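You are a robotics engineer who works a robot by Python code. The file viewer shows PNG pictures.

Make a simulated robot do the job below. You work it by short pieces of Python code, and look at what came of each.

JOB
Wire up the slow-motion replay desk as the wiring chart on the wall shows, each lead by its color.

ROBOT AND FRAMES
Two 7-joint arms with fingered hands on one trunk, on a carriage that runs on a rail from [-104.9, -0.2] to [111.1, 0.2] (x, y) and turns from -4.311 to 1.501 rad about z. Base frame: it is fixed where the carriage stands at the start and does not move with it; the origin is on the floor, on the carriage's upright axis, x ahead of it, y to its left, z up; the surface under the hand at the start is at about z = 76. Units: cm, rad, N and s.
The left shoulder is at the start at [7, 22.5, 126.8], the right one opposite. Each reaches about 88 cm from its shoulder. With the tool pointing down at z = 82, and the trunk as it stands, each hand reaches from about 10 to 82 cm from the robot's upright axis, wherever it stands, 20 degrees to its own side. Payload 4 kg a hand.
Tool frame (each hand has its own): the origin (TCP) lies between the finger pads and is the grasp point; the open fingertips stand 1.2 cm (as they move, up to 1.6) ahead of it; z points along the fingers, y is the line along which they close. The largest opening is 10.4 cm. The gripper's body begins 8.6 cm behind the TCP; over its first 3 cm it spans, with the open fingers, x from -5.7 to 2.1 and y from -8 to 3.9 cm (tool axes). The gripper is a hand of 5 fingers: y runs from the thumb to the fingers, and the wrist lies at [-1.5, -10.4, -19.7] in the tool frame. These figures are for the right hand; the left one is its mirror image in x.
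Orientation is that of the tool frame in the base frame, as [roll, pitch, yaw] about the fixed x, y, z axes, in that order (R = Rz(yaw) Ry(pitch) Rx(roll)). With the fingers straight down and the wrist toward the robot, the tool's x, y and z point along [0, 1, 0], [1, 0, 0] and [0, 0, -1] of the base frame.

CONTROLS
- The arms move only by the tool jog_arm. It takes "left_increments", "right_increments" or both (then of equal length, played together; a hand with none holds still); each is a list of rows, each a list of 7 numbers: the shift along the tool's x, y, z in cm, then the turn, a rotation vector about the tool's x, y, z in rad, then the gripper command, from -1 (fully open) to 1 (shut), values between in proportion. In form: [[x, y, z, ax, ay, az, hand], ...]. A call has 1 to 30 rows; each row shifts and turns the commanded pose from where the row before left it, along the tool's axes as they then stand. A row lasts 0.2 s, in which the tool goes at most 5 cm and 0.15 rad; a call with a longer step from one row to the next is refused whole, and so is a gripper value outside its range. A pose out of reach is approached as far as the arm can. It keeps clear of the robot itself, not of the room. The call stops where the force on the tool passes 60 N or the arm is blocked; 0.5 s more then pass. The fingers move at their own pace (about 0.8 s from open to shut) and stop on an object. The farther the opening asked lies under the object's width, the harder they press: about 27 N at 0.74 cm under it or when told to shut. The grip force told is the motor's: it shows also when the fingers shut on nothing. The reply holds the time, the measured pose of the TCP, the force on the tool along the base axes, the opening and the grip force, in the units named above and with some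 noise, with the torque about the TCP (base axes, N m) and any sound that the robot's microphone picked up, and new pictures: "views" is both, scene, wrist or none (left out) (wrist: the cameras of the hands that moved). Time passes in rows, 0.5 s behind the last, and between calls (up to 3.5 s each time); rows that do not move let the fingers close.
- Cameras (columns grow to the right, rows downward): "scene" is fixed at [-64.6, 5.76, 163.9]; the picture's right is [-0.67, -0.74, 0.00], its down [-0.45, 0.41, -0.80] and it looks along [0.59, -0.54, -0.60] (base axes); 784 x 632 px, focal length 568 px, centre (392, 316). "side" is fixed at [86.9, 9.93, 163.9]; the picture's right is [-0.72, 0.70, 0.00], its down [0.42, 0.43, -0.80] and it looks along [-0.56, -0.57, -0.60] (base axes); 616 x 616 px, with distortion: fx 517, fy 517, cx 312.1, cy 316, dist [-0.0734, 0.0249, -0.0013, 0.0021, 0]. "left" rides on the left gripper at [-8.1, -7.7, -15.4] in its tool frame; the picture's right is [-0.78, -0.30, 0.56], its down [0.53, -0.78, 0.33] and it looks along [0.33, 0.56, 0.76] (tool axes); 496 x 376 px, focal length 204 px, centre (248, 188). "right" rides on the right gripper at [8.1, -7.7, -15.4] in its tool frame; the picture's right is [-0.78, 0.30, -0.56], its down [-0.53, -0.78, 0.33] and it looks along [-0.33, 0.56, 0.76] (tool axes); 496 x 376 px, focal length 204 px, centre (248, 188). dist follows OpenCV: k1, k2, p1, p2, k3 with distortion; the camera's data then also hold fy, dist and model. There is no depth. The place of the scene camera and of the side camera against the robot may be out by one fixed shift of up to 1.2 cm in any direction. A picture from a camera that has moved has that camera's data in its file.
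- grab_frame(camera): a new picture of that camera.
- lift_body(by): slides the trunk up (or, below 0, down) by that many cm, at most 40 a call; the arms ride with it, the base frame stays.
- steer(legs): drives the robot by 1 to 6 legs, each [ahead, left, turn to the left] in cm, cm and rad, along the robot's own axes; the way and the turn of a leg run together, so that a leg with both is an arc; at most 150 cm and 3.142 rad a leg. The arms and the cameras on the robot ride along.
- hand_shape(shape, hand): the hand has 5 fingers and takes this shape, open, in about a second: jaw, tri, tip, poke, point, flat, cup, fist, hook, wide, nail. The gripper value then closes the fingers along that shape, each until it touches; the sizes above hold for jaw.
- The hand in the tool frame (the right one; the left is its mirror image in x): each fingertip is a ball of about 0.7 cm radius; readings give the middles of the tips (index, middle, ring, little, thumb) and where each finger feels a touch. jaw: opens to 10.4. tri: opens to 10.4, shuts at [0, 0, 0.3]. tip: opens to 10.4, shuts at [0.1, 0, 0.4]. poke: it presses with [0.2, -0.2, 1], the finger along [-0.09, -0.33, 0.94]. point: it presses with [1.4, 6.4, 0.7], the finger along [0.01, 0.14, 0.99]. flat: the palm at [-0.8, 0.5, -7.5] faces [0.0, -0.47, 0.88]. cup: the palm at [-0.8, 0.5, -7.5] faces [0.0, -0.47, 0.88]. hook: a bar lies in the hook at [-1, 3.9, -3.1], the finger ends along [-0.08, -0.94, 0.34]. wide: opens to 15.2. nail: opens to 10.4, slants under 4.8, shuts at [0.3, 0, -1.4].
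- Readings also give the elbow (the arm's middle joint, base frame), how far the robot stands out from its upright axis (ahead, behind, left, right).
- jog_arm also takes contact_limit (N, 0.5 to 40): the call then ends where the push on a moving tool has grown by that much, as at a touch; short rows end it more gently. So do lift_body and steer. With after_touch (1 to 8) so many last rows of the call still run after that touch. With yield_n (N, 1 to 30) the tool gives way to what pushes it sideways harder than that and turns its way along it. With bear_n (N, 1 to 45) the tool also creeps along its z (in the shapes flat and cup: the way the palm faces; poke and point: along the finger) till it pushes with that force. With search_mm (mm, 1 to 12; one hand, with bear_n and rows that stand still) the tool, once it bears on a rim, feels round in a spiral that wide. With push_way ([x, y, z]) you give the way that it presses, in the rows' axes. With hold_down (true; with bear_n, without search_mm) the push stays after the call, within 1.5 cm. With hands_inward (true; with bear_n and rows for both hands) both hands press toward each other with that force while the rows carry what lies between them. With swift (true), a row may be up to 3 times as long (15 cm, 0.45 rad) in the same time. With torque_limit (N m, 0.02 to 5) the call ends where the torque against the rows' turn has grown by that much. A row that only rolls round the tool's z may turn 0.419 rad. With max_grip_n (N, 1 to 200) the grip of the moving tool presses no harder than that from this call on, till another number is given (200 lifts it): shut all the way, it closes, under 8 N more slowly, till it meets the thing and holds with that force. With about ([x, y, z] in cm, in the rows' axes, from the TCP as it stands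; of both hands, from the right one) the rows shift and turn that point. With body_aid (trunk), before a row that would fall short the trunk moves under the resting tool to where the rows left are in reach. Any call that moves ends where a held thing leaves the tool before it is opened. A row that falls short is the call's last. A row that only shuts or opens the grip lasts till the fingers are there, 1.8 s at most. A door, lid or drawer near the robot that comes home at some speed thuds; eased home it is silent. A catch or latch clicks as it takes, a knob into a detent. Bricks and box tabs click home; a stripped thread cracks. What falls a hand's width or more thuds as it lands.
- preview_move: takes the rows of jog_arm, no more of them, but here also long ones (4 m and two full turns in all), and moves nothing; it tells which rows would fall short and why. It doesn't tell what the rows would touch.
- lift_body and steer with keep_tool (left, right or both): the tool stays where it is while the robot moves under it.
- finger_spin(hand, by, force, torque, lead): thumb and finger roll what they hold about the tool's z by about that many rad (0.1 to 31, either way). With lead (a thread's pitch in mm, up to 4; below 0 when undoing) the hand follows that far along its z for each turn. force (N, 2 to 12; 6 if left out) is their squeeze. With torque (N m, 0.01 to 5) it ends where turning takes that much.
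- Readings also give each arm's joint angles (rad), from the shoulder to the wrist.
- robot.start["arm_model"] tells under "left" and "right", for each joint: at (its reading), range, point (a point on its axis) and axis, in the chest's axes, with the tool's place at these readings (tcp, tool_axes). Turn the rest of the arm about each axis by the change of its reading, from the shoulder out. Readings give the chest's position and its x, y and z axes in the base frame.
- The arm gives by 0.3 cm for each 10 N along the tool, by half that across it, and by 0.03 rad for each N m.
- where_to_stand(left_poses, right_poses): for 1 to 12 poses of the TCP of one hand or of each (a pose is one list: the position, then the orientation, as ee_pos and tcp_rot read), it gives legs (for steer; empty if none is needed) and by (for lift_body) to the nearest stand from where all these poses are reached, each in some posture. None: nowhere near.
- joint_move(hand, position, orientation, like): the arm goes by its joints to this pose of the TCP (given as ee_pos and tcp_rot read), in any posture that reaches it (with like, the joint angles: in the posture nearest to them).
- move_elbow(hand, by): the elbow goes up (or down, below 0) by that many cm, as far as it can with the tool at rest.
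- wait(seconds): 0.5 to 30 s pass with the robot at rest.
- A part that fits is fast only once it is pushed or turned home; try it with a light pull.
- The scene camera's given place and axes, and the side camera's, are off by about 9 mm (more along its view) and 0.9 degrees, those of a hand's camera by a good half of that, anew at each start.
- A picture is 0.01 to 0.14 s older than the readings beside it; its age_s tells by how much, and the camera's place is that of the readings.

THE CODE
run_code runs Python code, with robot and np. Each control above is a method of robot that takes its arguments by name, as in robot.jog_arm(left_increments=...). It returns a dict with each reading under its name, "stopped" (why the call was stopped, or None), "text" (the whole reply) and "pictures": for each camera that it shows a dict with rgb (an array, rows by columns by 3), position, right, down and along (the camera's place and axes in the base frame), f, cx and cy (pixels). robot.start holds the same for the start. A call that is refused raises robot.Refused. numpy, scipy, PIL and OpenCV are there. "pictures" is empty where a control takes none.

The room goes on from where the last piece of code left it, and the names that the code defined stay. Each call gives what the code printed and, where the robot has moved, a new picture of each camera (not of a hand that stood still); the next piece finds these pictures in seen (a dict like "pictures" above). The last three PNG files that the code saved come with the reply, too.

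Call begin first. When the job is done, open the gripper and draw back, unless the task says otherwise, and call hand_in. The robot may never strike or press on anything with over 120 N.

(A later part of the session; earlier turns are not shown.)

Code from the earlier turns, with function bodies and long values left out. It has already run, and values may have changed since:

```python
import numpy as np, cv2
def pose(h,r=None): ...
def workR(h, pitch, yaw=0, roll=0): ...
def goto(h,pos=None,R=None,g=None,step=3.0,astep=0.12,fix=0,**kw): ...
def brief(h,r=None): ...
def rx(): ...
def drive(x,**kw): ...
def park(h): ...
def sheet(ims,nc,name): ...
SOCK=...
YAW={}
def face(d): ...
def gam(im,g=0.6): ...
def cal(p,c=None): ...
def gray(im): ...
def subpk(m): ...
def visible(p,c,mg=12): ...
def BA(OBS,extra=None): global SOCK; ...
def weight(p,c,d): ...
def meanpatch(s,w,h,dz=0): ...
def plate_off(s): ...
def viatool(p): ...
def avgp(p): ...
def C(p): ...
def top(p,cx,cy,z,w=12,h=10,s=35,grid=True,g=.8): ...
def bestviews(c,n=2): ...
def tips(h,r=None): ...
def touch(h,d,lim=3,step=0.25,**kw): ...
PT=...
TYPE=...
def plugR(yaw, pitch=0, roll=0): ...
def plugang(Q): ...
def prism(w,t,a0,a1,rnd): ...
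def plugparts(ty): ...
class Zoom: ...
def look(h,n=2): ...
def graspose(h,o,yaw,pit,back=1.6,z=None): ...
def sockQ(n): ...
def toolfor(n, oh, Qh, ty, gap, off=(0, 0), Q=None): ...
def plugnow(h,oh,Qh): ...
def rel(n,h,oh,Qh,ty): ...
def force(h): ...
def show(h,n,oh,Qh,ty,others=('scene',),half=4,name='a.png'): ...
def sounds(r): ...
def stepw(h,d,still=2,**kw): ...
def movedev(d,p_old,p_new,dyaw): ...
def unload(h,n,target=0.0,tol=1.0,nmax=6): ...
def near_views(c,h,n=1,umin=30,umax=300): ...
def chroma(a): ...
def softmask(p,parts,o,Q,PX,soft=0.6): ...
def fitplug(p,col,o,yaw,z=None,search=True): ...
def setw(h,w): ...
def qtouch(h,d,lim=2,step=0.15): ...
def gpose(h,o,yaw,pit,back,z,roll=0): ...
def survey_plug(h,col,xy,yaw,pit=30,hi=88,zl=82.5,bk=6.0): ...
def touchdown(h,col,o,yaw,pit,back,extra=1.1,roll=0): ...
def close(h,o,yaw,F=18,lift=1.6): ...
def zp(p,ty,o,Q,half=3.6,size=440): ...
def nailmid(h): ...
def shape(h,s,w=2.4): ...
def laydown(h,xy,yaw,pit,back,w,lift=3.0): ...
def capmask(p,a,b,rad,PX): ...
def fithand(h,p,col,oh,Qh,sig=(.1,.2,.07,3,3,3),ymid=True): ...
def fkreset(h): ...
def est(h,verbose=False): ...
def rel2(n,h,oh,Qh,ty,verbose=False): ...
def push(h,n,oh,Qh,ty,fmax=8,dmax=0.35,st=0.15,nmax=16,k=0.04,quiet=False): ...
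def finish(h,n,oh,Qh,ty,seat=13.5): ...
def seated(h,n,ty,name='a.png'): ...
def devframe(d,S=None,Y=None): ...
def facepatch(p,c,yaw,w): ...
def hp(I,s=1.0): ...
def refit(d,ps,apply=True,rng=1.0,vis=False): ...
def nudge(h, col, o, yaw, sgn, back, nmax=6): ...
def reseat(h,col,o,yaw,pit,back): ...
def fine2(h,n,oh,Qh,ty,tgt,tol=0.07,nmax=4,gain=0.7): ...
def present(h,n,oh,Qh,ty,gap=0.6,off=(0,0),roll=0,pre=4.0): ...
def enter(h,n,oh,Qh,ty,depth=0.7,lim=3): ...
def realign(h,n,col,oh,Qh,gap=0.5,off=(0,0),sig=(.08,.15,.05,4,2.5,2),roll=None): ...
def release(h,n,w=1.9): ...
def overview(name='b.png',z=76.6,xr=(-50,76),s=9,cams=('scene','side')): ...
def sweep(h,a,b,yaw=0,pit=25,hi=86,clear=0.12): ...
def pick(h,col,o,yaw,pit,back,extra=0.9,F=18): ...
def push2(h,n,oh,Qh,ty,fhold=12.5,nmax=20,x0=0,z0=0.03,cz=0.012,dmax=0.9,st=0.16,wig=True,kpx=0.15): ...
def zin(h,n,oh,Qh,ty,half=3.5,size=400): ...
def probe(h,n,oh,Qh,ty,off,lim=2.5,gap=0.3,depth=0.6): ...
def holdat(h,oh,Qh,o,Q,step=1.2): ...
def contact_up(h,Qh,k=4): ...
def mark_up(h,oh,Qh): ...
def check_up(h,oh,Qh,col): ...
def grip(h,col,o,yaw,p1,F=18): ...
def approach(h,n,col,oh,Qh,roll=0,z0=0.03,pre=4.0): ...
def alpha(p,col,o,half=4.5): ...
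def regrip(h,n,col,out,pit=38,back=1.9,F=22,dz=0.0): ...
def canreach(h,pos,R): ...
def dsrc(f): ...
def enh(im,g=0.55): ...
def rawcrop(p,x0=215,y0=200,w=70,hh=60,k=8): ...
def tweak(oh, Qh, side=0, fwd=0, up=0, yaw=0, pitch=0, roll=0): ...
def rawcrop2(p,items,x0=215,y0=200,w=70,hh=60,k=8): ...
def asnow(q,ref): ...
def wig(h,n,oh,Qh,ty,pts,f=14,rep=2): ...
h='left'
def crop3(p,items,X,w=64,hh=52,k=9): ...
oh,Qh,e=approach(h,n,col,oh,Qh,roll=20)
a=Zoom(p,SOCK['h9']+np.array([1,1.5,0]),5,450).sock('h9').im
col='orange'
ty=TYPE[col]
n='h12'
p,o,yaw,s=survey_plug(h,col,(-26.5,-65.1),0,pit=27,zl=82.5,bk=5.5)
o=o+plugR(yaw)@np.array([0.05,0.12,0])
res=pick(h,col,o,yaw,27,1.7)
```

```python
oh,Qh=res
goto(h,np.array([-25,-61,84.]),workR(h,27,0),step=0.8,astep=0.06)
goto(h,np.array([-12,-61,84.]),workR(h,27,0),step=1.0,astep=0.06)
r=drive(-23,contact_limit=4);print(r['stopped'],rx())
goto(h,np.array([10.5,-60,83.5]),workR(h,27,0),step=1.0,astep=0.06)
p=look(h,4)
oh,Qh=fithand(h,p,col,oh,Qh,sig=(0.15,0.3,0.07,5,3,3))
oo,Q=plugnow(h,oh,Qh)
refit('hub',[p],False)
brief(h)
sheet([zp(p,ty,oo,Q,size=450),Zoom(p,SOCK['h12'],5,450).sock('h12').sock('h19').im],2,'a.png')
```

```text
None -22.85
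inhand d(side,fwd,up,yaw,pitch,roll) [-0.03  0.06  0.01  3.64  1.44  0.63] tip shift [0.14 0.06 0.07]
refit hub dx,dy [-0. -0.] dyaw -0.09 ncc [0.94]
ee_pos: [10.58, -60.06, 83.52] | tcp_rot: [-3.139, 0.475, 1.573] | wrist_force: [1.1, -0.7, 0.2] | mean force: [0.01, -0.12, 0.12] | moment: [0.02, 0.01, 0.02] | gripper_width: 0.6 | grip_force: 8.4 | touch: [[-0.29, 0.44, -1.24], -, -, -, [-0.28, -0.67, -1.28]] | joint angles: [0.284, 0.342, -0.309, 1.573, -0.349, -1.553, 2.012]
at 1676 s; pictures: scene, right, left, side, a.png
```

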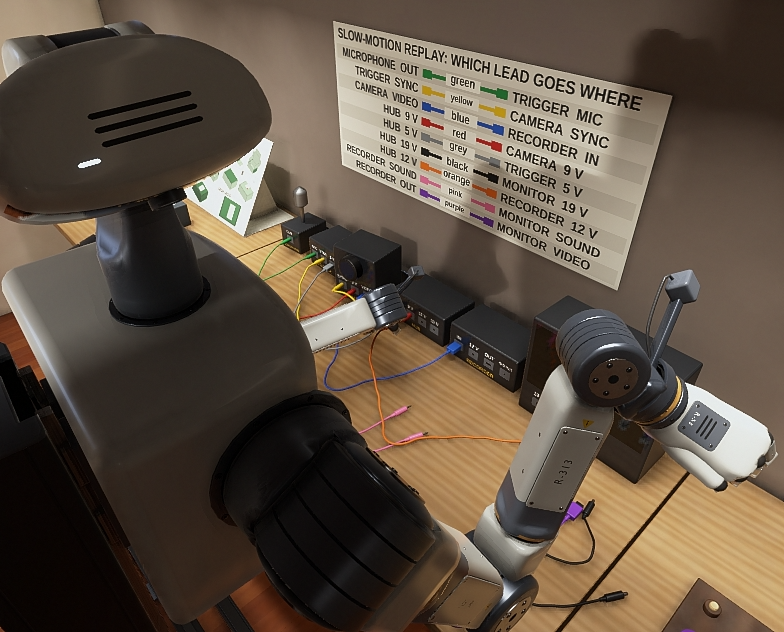

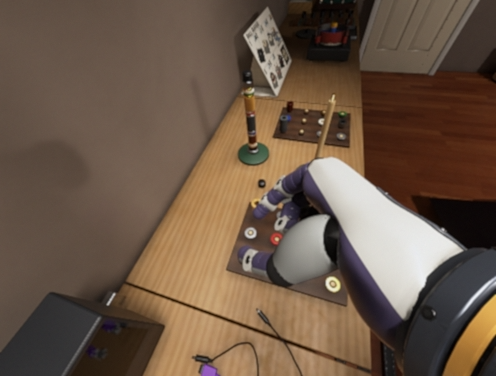

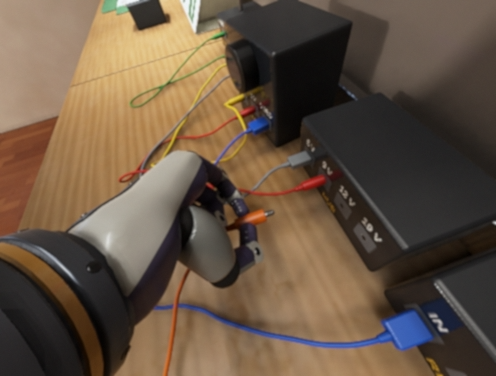

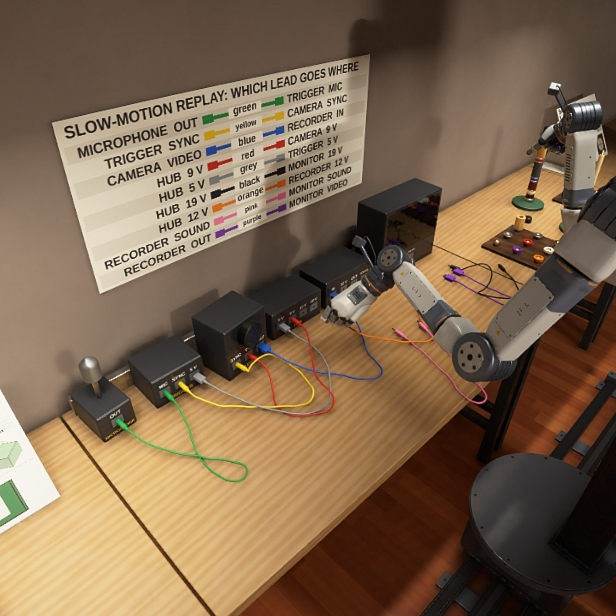

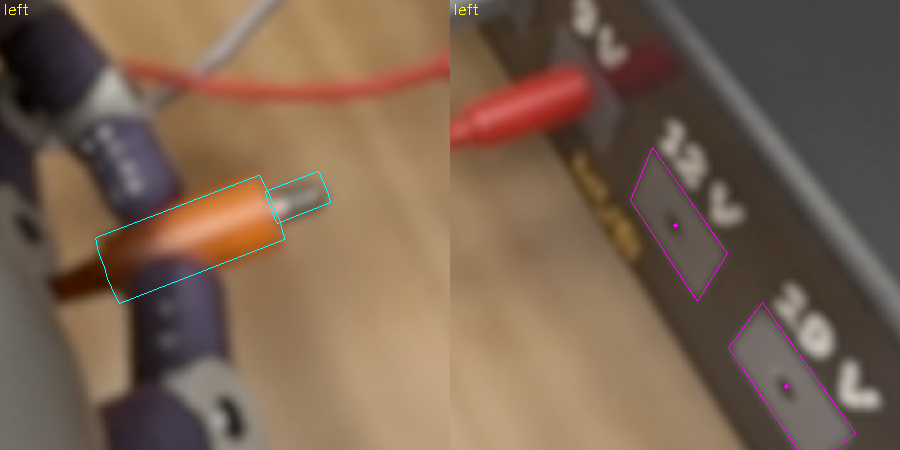

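```python
oh,Qh,e=approach(h,n,col,oh,Qh,roll=17,z0=-0.02)
print(e);brief(h)
```

```text
presented [ 0.04 -0.84  0.04] [ 0.23  0.57 17.07] q [0.545, 0.215, -0.489, 0.967, -0.611, -1.372, 2.176] [[-0.28, 0.4, -1.1], None, None, None, [-0.33, -0.74, -1.28]]
height in pinch: touch -0.24 model 0.01
inhand d(side,fwd,up,yaw,pitch,roll) [0.05 0.12 0.01 0.65 0.24 0.33] tip shift [0.08 0.12 0.02]
realigned [ 0.06 -0.63 -0.  ] [ 0.4  -0.16 17.36]
inhand d(side,fwd,up,yaw,pitch,roll) [ 0.02 -0.02  0.01 -0.18  0.19  0.33] tip shift [ 0.01 -0.02  0.02]
enter [-0.   -0.62 -0.03] -> [ 0.02  0.18 -0.03] F [ 1.51 -0.26  0.47] True []
[ 0.02  0.18 -0.03]
ee_pos: [10.95, -68.19, 78.7] | tcp_rot: [2.844, 0.423, 1.429] | wrist_force: [1.8, 2.3, -0.1] | mean force: [1.97, 1.74, -0.15] | moment: [-0.02, -0.02, 0.04] | gripper_width: 0.51 | grip_force: 17.9 | touch: [[-0.57, 0.37, -0.88], -, -, -, [-0.43, -0.7, -1.17]] | joint angles: [0.579, 0.199, -0.485, 0.915, -0.606, -1.36, 2.155]
at 1692 s; pictures: scene, left, side, a.png
```

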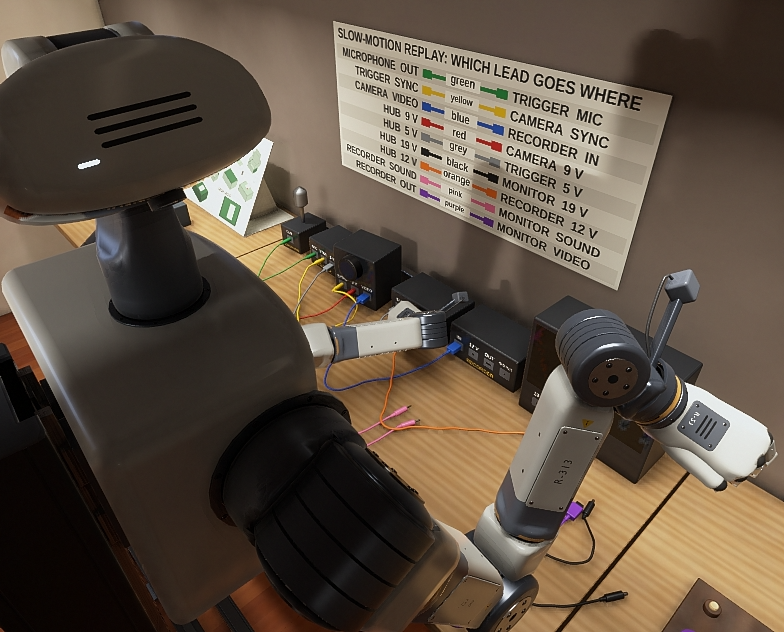

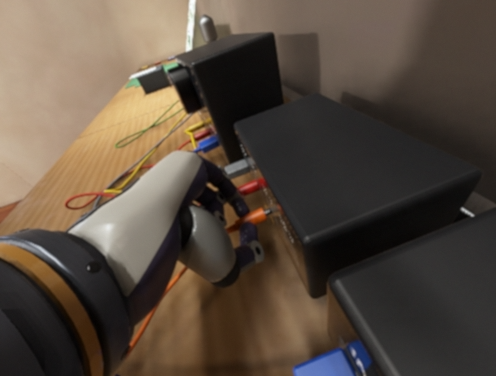

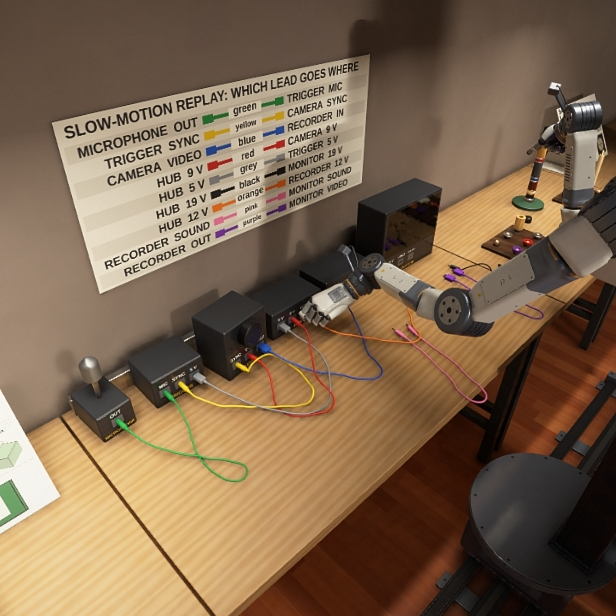

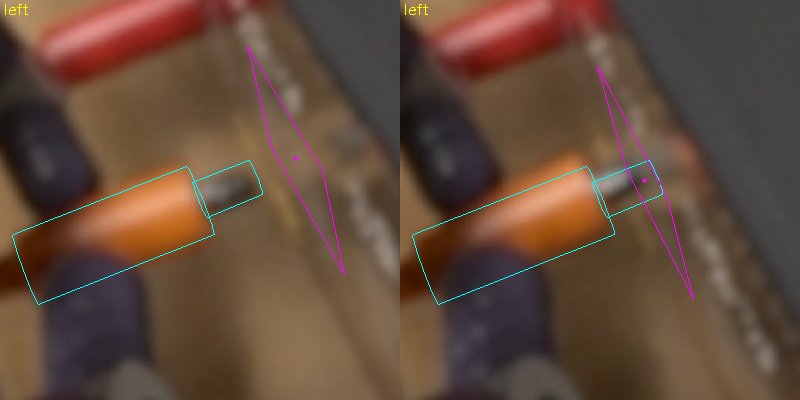

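```python
s=push2(h,n,oh,Qh,ty,fhold=7,nmax=7,wig=False,z0=0.0,x0=0.15,kpx=0.4)
a=zin(h,n,oh,Qh,ty,3,450)
if not s: s=push2(h,n,oh,Qh,ty,fhold=13.5,nmax=14,dmax=0.8,x0=0.12,z0=0.0)
print(s);brief(h)
sheet([a,zin(h,n,oh,Qh,ty,3,450)],2,'a.png')
```

```text
[0.01 0.23 -0.04|1.4 -3.0 -0.7] [0.03 0.37 0.01|0.8 -5.0 -0.9] [0.04 0.41 0.13|-0.6 -5.5 -1.3] [0.14 0.46 0.03|-0.3 -7.2 -0.8] w 0.51 18.0
[0.20 0.56 -0.00|-0.6 -8.2 -0.9] [0.22 0.67 -0.01|-0.8 -10.2 -0.8] [0.27 0.71 0.13|-1.3 -11.5 -1.1] [0.09 1.03 0.16|0.2 -8.6 -0.0]['heard: snap'] w 0.58 18.0
['heard: snap']
ee_pos: [10.94, -69.06, 78.93] | tcp_rot: [2.844, 0.422, 1.426] | wrist_force: [-0.4, 8.9, -0.3] | mean force: [0.17, 8.65, -0.03] | moment: [-0.12, 0.02, -0.01] | gripper_width: 0.58 | grip_force: 18.0 | touch: [[-0.23, 0.4, -0.98], -, -, -, [-0.37, -0.74, -1.22]] | joint angles: [0.613, 0.188, -0.485, 0.86, -0.607, -1.337, 2.159] | heard: snap
at 1701 s; pictures: scene, left, side, a.png
```

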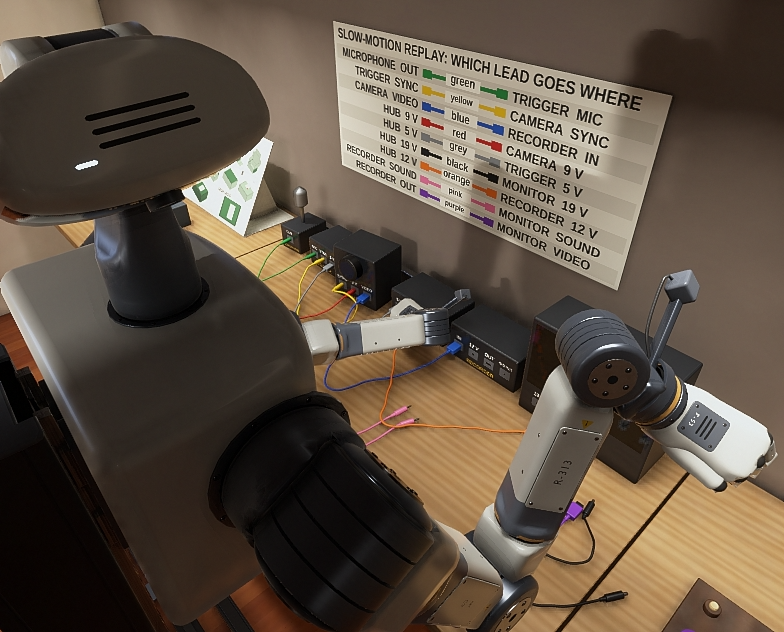

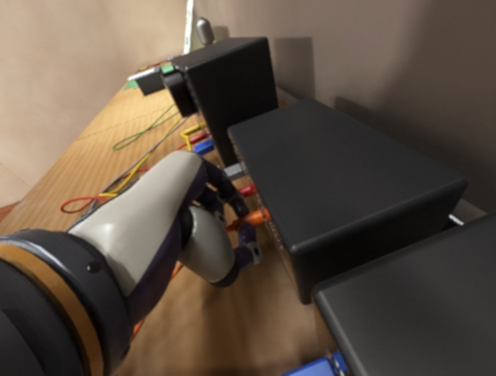

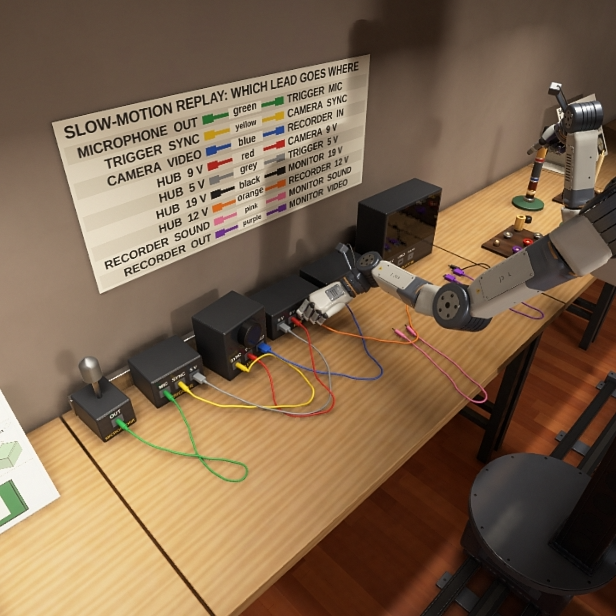

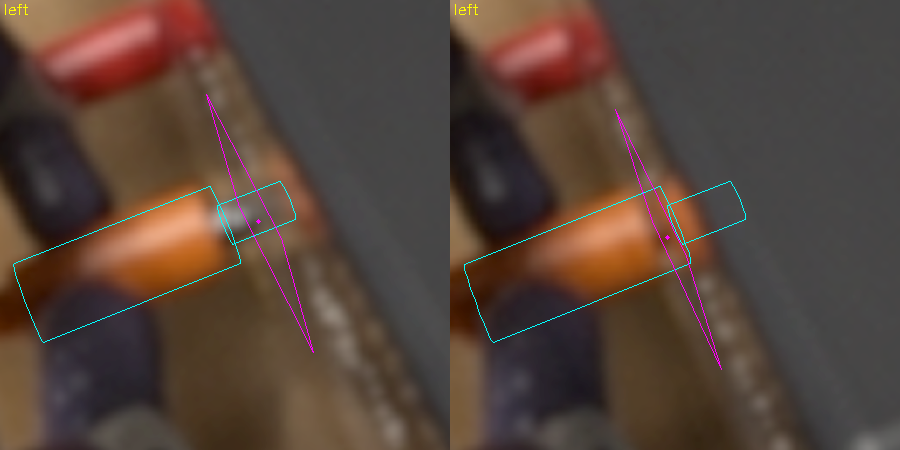

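```python
finish(h,n,oh,Qh,ty,seat=11)
goto(h,np.array([5,-52,94.]),workR(h,27,0))
drive(-46)
goto(h,np.array([-24,-48,94.]),workR(h,27,-20))
p=look(h,4)
sheet([top(p,-14,-54,76.5,w=44,h=30,s=22)],1,'a.png')
```

```text
[-0.03 1.23 0.08|-0.9 -9.2 -0.0] [0.01 1.24 0.05|-1.2 -11.6 1.0] w 0.6 18.0
pull test [-1.08  2.78 -0.05] moved -0.03 depth 0.9 [] [-0.58  0.84 -0.33]
at 1719 s; pictures: scene, right, left, side, a.png
```

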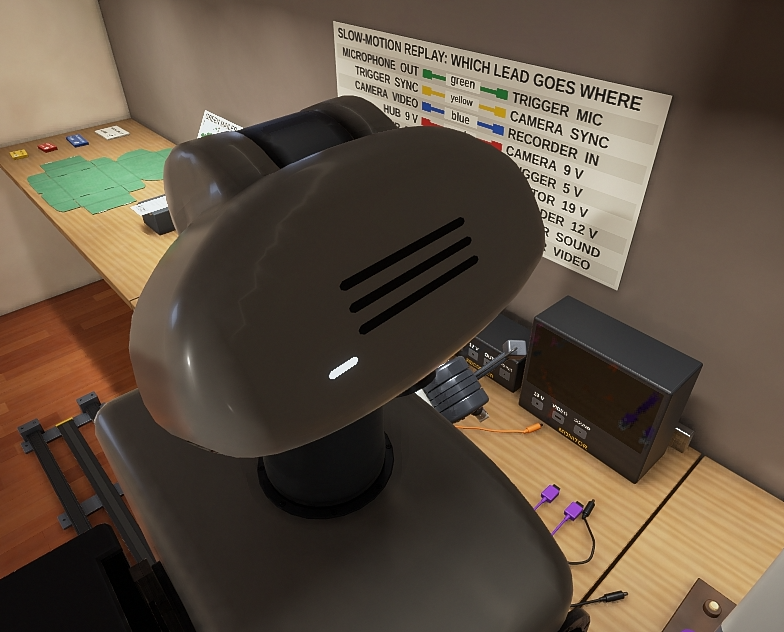

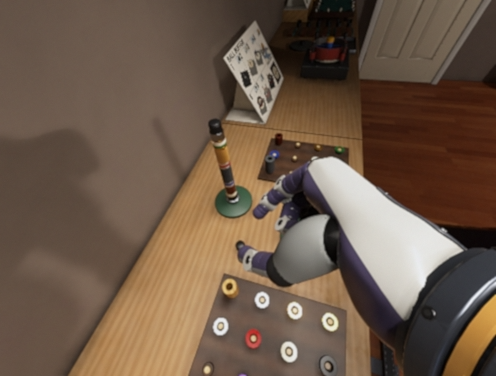

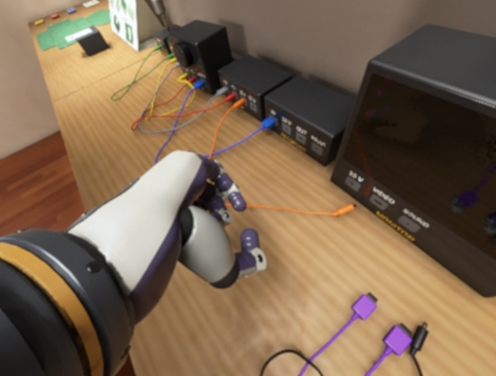

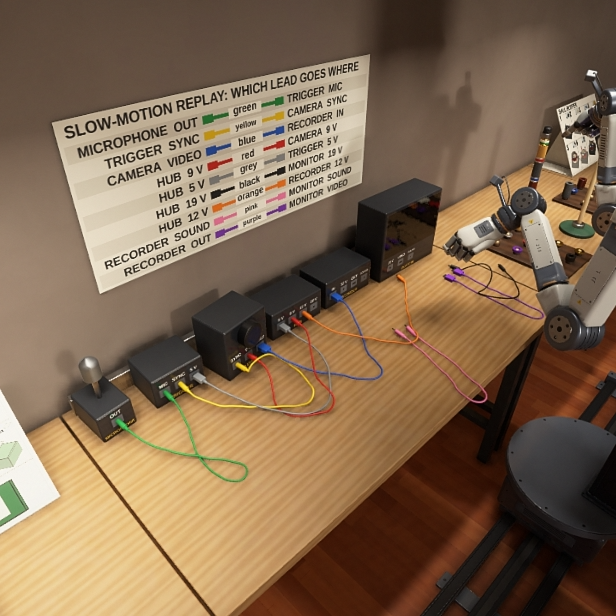

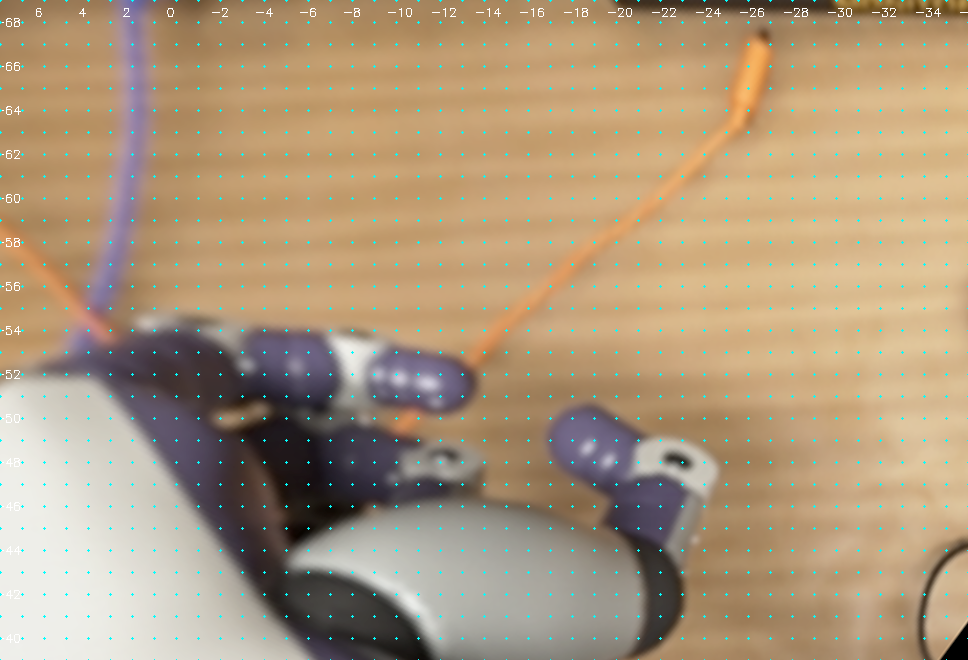

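```python
n='r12'
p,o,yaw,s=survey_plug(h,col,(-26.4,-66.8),-14,pit=31,zl=82.5,bk=5.5)
a=zp(p,ty,o,plugR(yaw),size=400)
sheet([a],1,'a.png')
if s>0.75:
    o=o+plugR(yaw)@np.array([0.03,0.08,0])
    res=pick(h,col,o,yaw,31,1.85)
    print(res);brief(h)
```

```text
goto off by 0.45 0.004
fit [-26.48 -66.65  76.5 ] -17.5 0.9
touch True None tips rel [[1.71, -1.9, 0.07], [-1.74, -1.99, 0.22]] z [76.57 76.72] q [0.41, 0.206, -0.593, 1.203, -0.412, -1.203, 2.159]
shut w 0.75 4.8 [[-0.24, 0.39, -1.28], None, None, None, [-0.1, -1.03, -1.25]]
held w 0.52 7.8 [[-0.26, 0.49, -1.21], None, None, None, [-0.32, -0.75, -1.17]] [-0.44, 0.74, -1.29] [-0.27, -1.39, -1.53]
inhand d(side,fwd,up,yaw,pitch,roll) [ 0.03  0.33  0.07 -2.64 -1.52  1.13] tip shift [-0.09  0.33 -0.  ]
up0 1.04 1.05
(array([-1.97, -0.22,  0.02]), array([[-0.05, -0.84, -0.54],
       [ 1.  , -0.05, -0.02],
       [ 0.01,  0.54, -0.84]]))
ee_pos: [-25.88, -65.18, 76.89] | tcp_rot: [-3.141, 0.542, 1.268] | wrist_force: [0.1, 0.1, 0.0] | mean force: [0.29, 0.13, -0.23] | moment: [0.0, -0.02, 0.03] | gripper_width: 0.52 | grip_force: 7.8 | touch: [[-0.35, 0.4, -1.14], -, -, -, [-0.38, -0.66, -1.2]] | joint angles: [0.405, 0.216, -0.581, 1.258, -0.4, -1.239, 2.129]
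at 1739 s; pictures: scene, left, side, a.png, c.png
```

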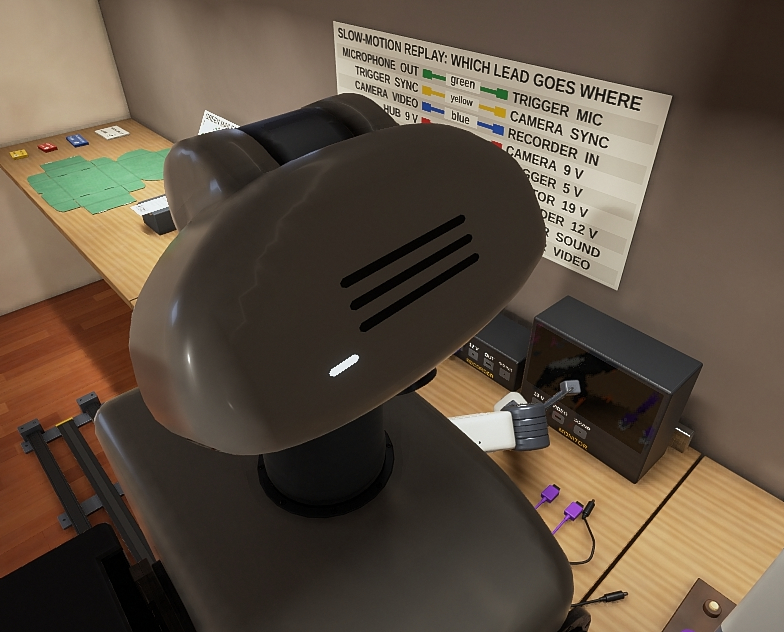

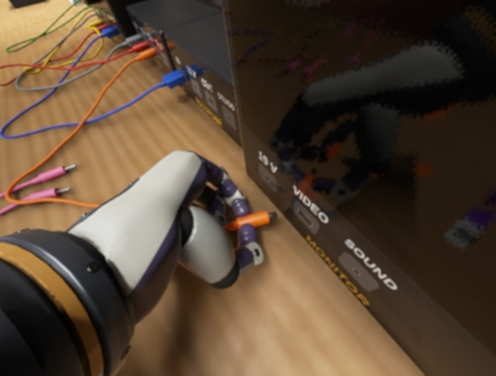

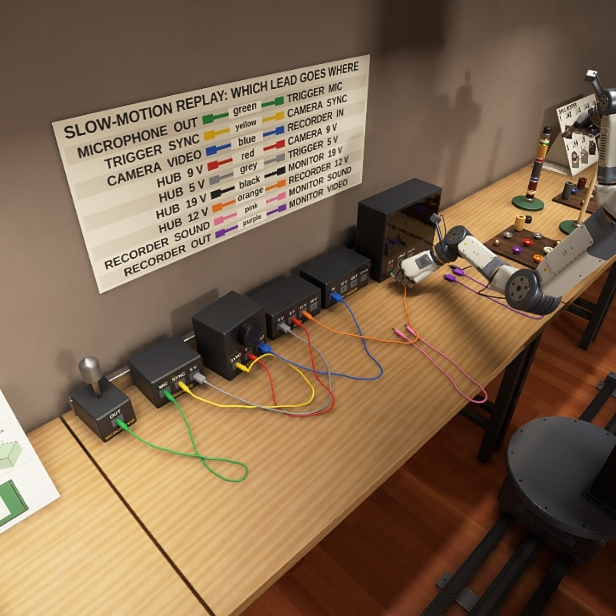

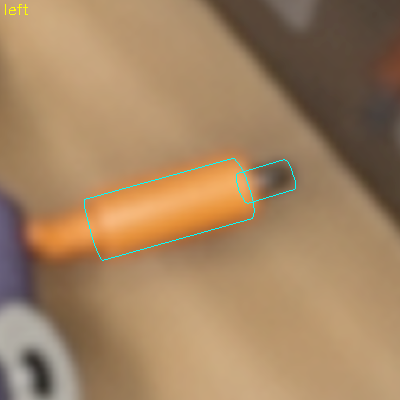

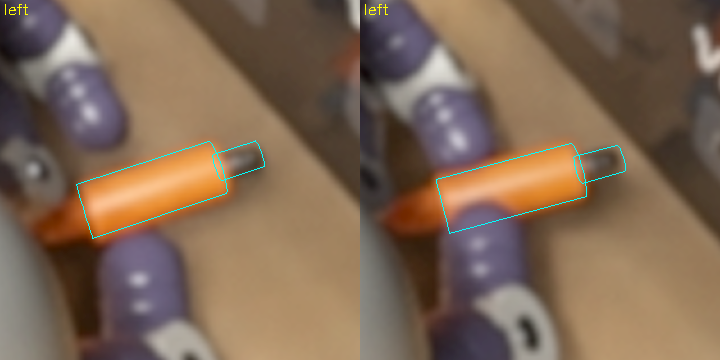

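```python
oh,Qh=res
P,R=pose(h)
goto(h,np.array([-23,-60,82.5]),workR(h,31,-5),step=0.8,astep=0.06)
goto(h,np.array([-13,-60,83.]),workR(h,31,0),step=1.0,astep=0.06)
r=drive(-39,contact_limit=4);print(r['stopped'],rx())
goto(h,np.array([-5.5,-60,83.]),workR(h,31,0),step=1.0,astep=0.06)
p=look(h,4)
oh,Qh=fithand(h,p,col,oh,Qh,sig=(0.15,0.3,0.07,5,3,3))
oo,Q=plugnow(h,oh,Qh)
refit('rec',[p],False)
for rl in (6,9,12):
    t,R=toolfor(n,oh,Qh,ty,-PT[ty]['pl']-0.3,(0,0),plugR(YAW['rec'],0,rl))
    print(rl,t+R@np.array([-8.6,-8.5,-16.5]))
sheet([zp(p,ty,oo,Q,size=450),Zoom(p,SOCK['r12'],5,450).sock('r12').sock('rout').im],2,'a.png')
```

```text
None -38.99
inhand d(side,fwd,up,yaw,pitch,roll) [-0.01 -0.03  0.02  2.3   0.21  0.6 ] tip shift [ 0.09 -0.03  0.03]
refit rec dx,dy [-0.1  -0.08] dyaw -0.07 ncc [0.96]
6 [-15.08 -67.7   96.54]
9 [-15.95 -67.71  96.01]
12 [-16.79 -67.71  95.44]
at 1747 s; pictures: scene, right, left, side, a.png
```

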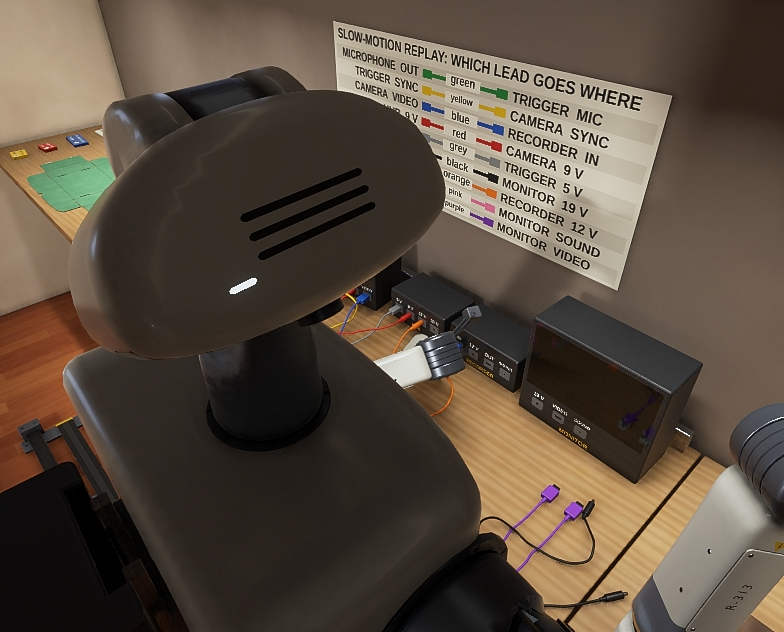

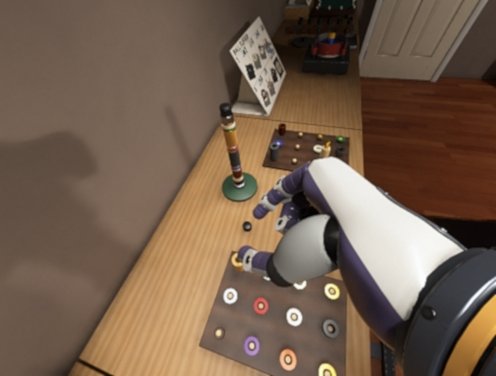

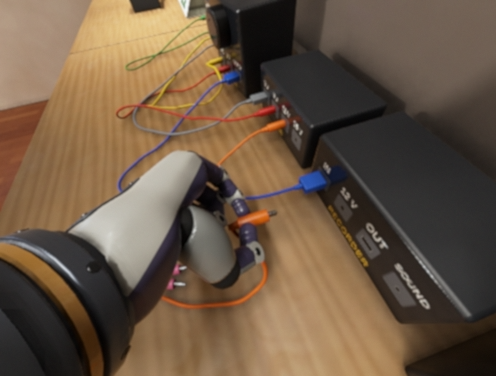

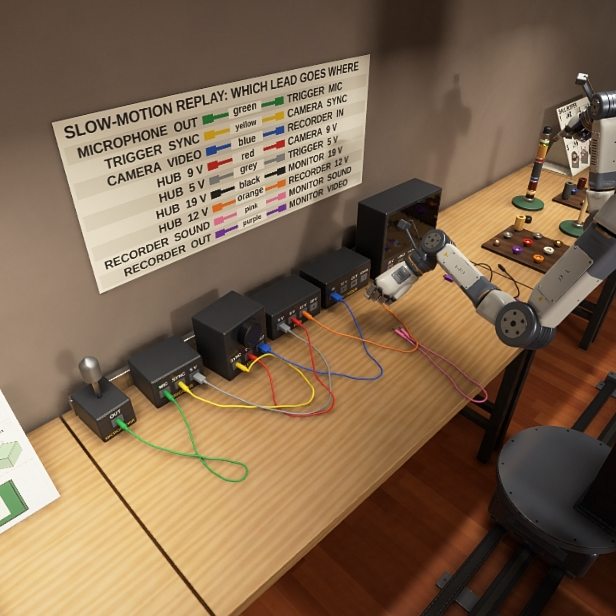

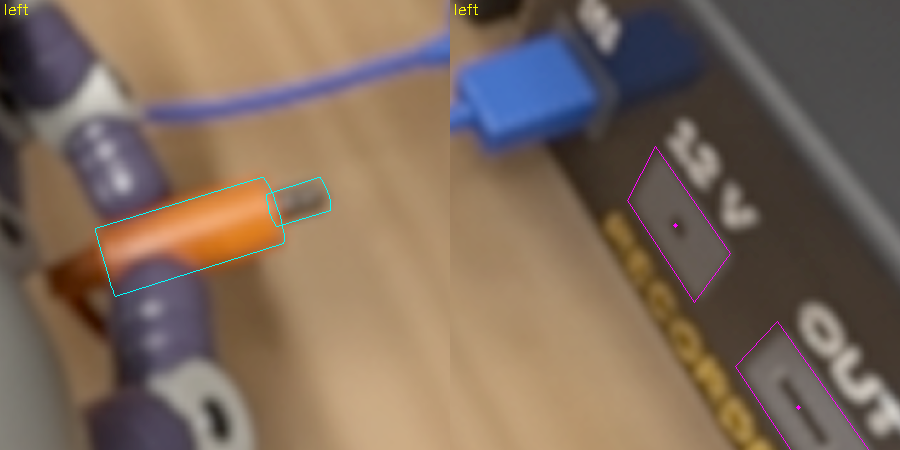

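```python
oh,Qh,e=approach(h,n,col,oh,Qh,roll=11,z0=0.0)
print(e);brief(h)
```

```text
presented [-0.03 -0.67 -0.02] [ 0.38 -0.13 11.11] q [0.485, 0.271, -0.471, 1.073, -0.539, -1.309, 2.253] [[-0.32, 0.38, -1.15], None, None, None, [-0.3, -0.73, -1.28]]
height in pinch: touch 0.01 model 0.02
inhand d(side,fwd,up,yaw,pitch,roll) [ 0.09  0.04  0.01 -2.19  0.07  0.4 ] tip shift [-0.01  0.04  0.02]
realigned [ 0.03 -0.58  0.06] [ 0.16  0.18 11.26]
inhand d(side,fwd,up,yaw,pitch,roll) [-0.01 -0.01  0.01 -0.3   0.18  0.32] tip shift [-0.02 -0.01  0.01]
enter [ 0.02 -0.57  0.07] -> [-0.11  0.39 -0.03] F [ 0.65  0.06 -0.28] True []
[-0.11  0.39 -0.03]
ee_pos: [-5.25, -68.34, 78.57] | tcp_rot: [2.954, 0.566, 1.515] | wrist_force: [-1.2, -0.1, -0.4] | mean force: [-0.88, 0.62, -0.38] | moment: [0.0, -0.01, -0.02] | gripper_width: 0.44 | grip_force: 8.0 | touch: [[-0.3, 0.38, -1.14], -, -, -, [-0.23, -0.74, -1.23]] | joint angles: [0.527, 0.239, -0.466, 0.997, -0.559, -1.304, 2.286]
at 1762 s; pictures: scene, left, side, a.png
```

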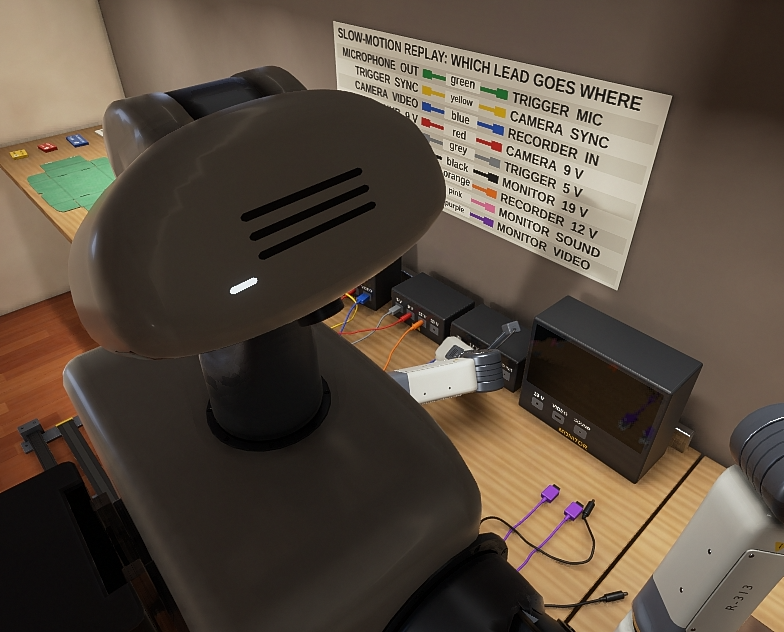

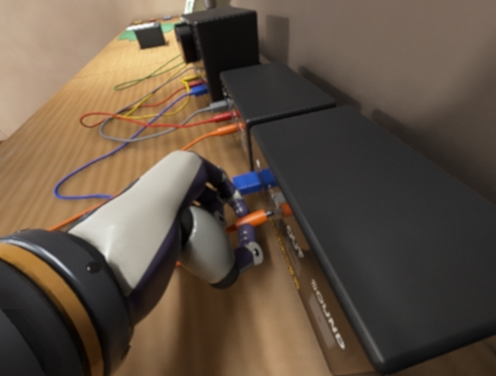

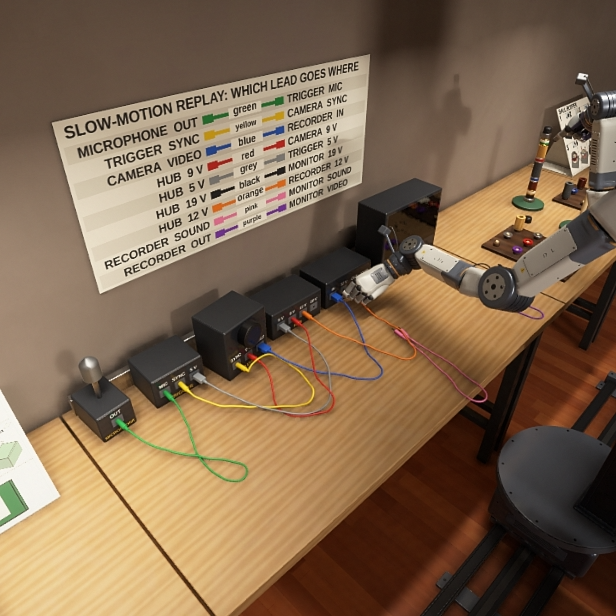

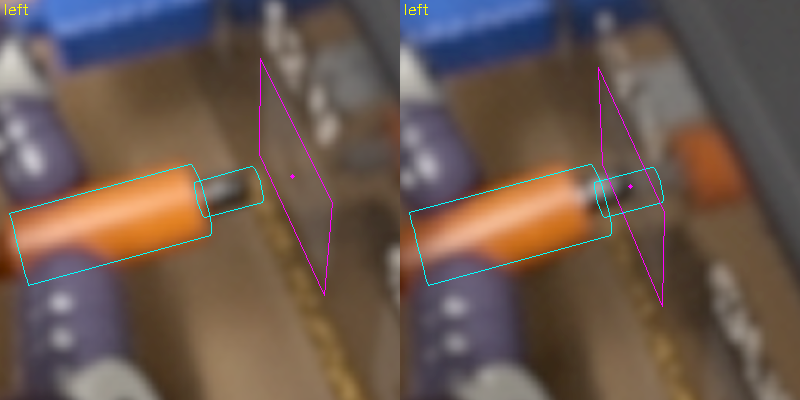

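```python
s=push2(h,n,oh,Qh,ty,fhold=7,nmax=7,wig=False,z0=0.0,x0=0.0,kpx=0.3)
print(s);brief(h)
sheet([zin(h,n,oh,Qh,ty,3,450)],1,'a.png')
```

```text
[-0.11 0.36 0.02|-0.9 -1.7 -0.6] [0.04 0.46 0.02|-1.2 -3.4 -1.2] [0.03 0.51 -0.09|-1.0 -5.0 -0.9] [0.01 0.66 -0.03|-0.8 -6.8 -1.1] w 0.42 18.0
[]
ee_pos: [-5.21, -68.6, 78.58] | tcp_rot: [2.952, 0.565, 1.517] | wrist_force: [-0.2, 6.3, -1.4] | mean force: [-0.85, 6.81, -1.09] | moment: [-0.01, -0.05, -0.03] | gripper_width: 0.42 | grip_force: 18.0 | touch: [[-0.32, 0.37, -1.07], -, -, -, [-0.3, -0.61, -1.14]] | joint angles: [0.541, 0.234, -0.466, 0.972, -0.56, -1.297, 2.288]
at 1767 s; pictures: scene, left, side, a.png
```

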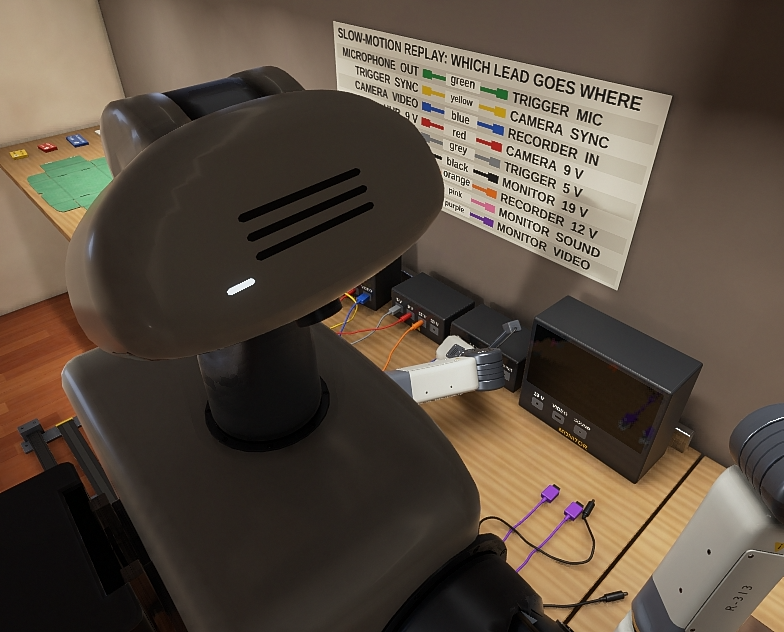

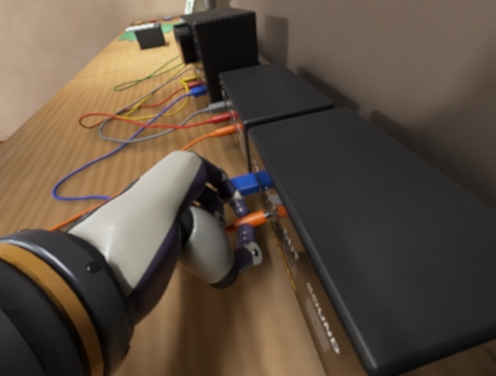

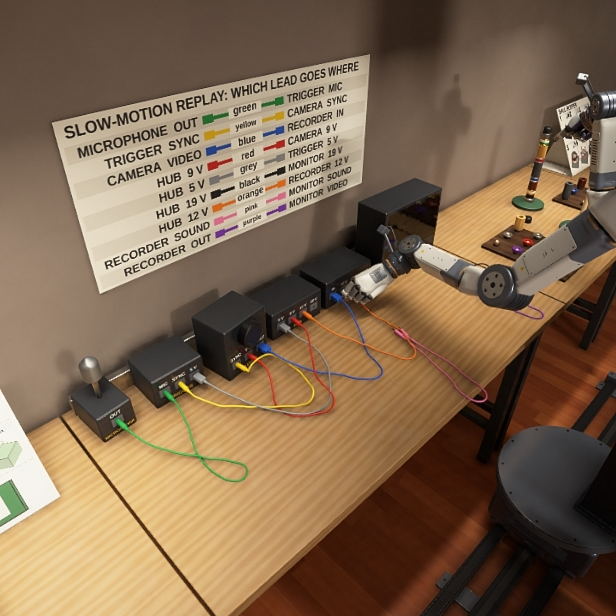

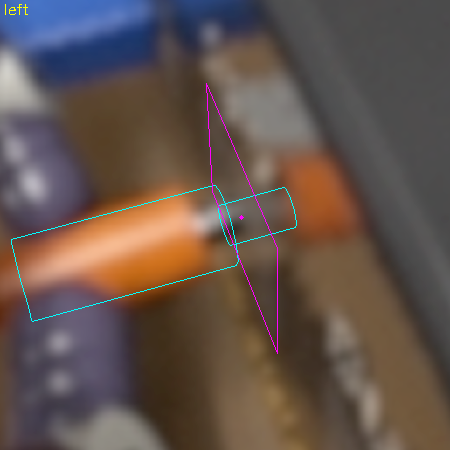

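```python
s=push2(h,n,oh,Qh,ty,fhold=13.5,nmax=14,dmax=0.9,x0=0.0,z0=-0.02)
print(s);brief(h)
sheet([zin(h,n,oh,Qh,ty,3,450)],1,'a.png')
```

```text
[-0.01 0.71 -0.07|-0.6 -8.5 -1.2] [-0.01 0.82 0.05|-0.2 -10.6 -1.1] [0.07 0.84 -0.13|-0.8 -14.3 -0.5] [0.03 0.93 0.04|-0.0 -13.0 -1.1] [-0.02 0.95 0.15|-0.4 -12.3 -1.6] [-0.02 0.95 0.15|-0.3 -11.6 -1.4] [-0.03 1.00 0.16|-0.1 -12.8 -2.1] [-0.05 1.28 0.25|-0.2 -9.0 -2.0]['heard: snap'] w 0.44 17.6
['heard: snap']
ee_pos: [-5.29, -69.21, 78.9] | tcp_rot: [2.952, 0.562, 1.517] | wrist_force: [-1.1, 8.6, -1.6] | mean force: [-0.24, 8.98, -2.04] | moment: [-0.05, 0.0, -0.07] | gripper_width: 0.44 | grip_force: 17.6 | touch: [[-0.41, 0.4, -0.97], -, -, -, [-0.4, -0.79, -1.13]] | joint angles: [0.564, 0.225, -0.464, 0.941, -0.562, -1.288, 2.286] | heard: snap
at 1774 s; pictures: scene, left, side, a.png
```

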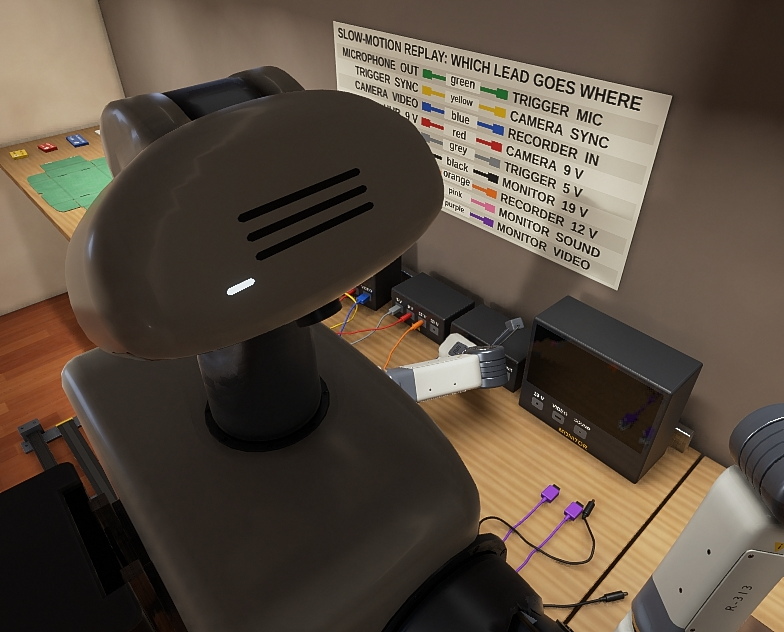

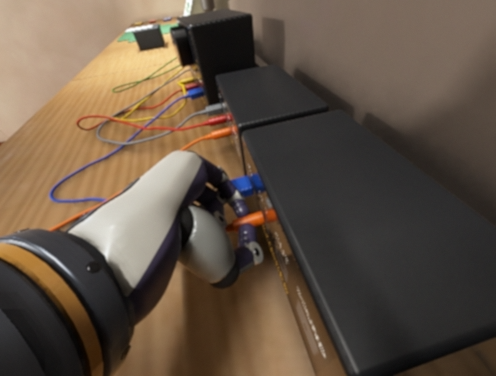

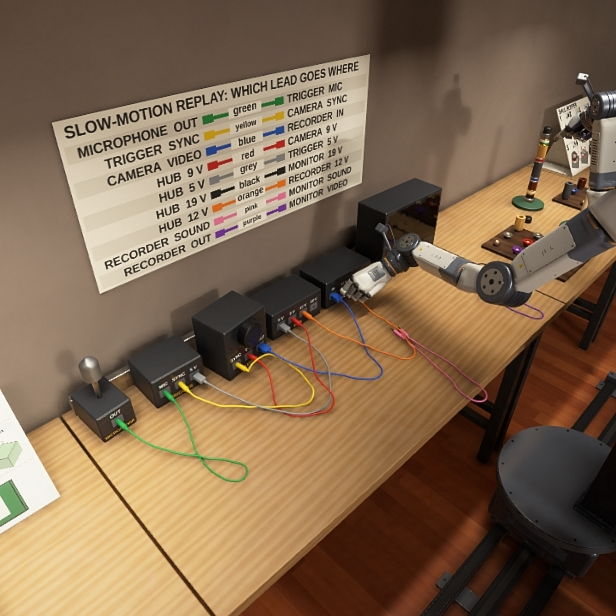

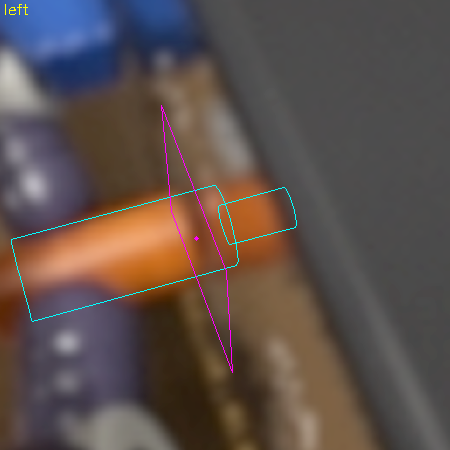

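```python
finish(h,n,oh,Qh,ty,seat=12)
park(h)
drive(-20)
park('right')
drive(62)
overview(xr=(-62,30),s=12,cams=('scene',))
```

```text
[-0.05 1.32 0.22|-0.2 -9.3 -1.0] [0.02 1.36 0.25|-1.0 -10.2 -1.7] [0.03 1.40 0.23|-0.9 -13.2 0.0] w 0.45 17.9
pull test [0.43 2.25 0.62] moved 0.01 depth 1.18 [] [ 0.84 -0.1   0.16]
goto off by 0.41 0.003
goto off by 0.42 0.001
at 1801 s; pictures: scene, right, left, side, b.png
```

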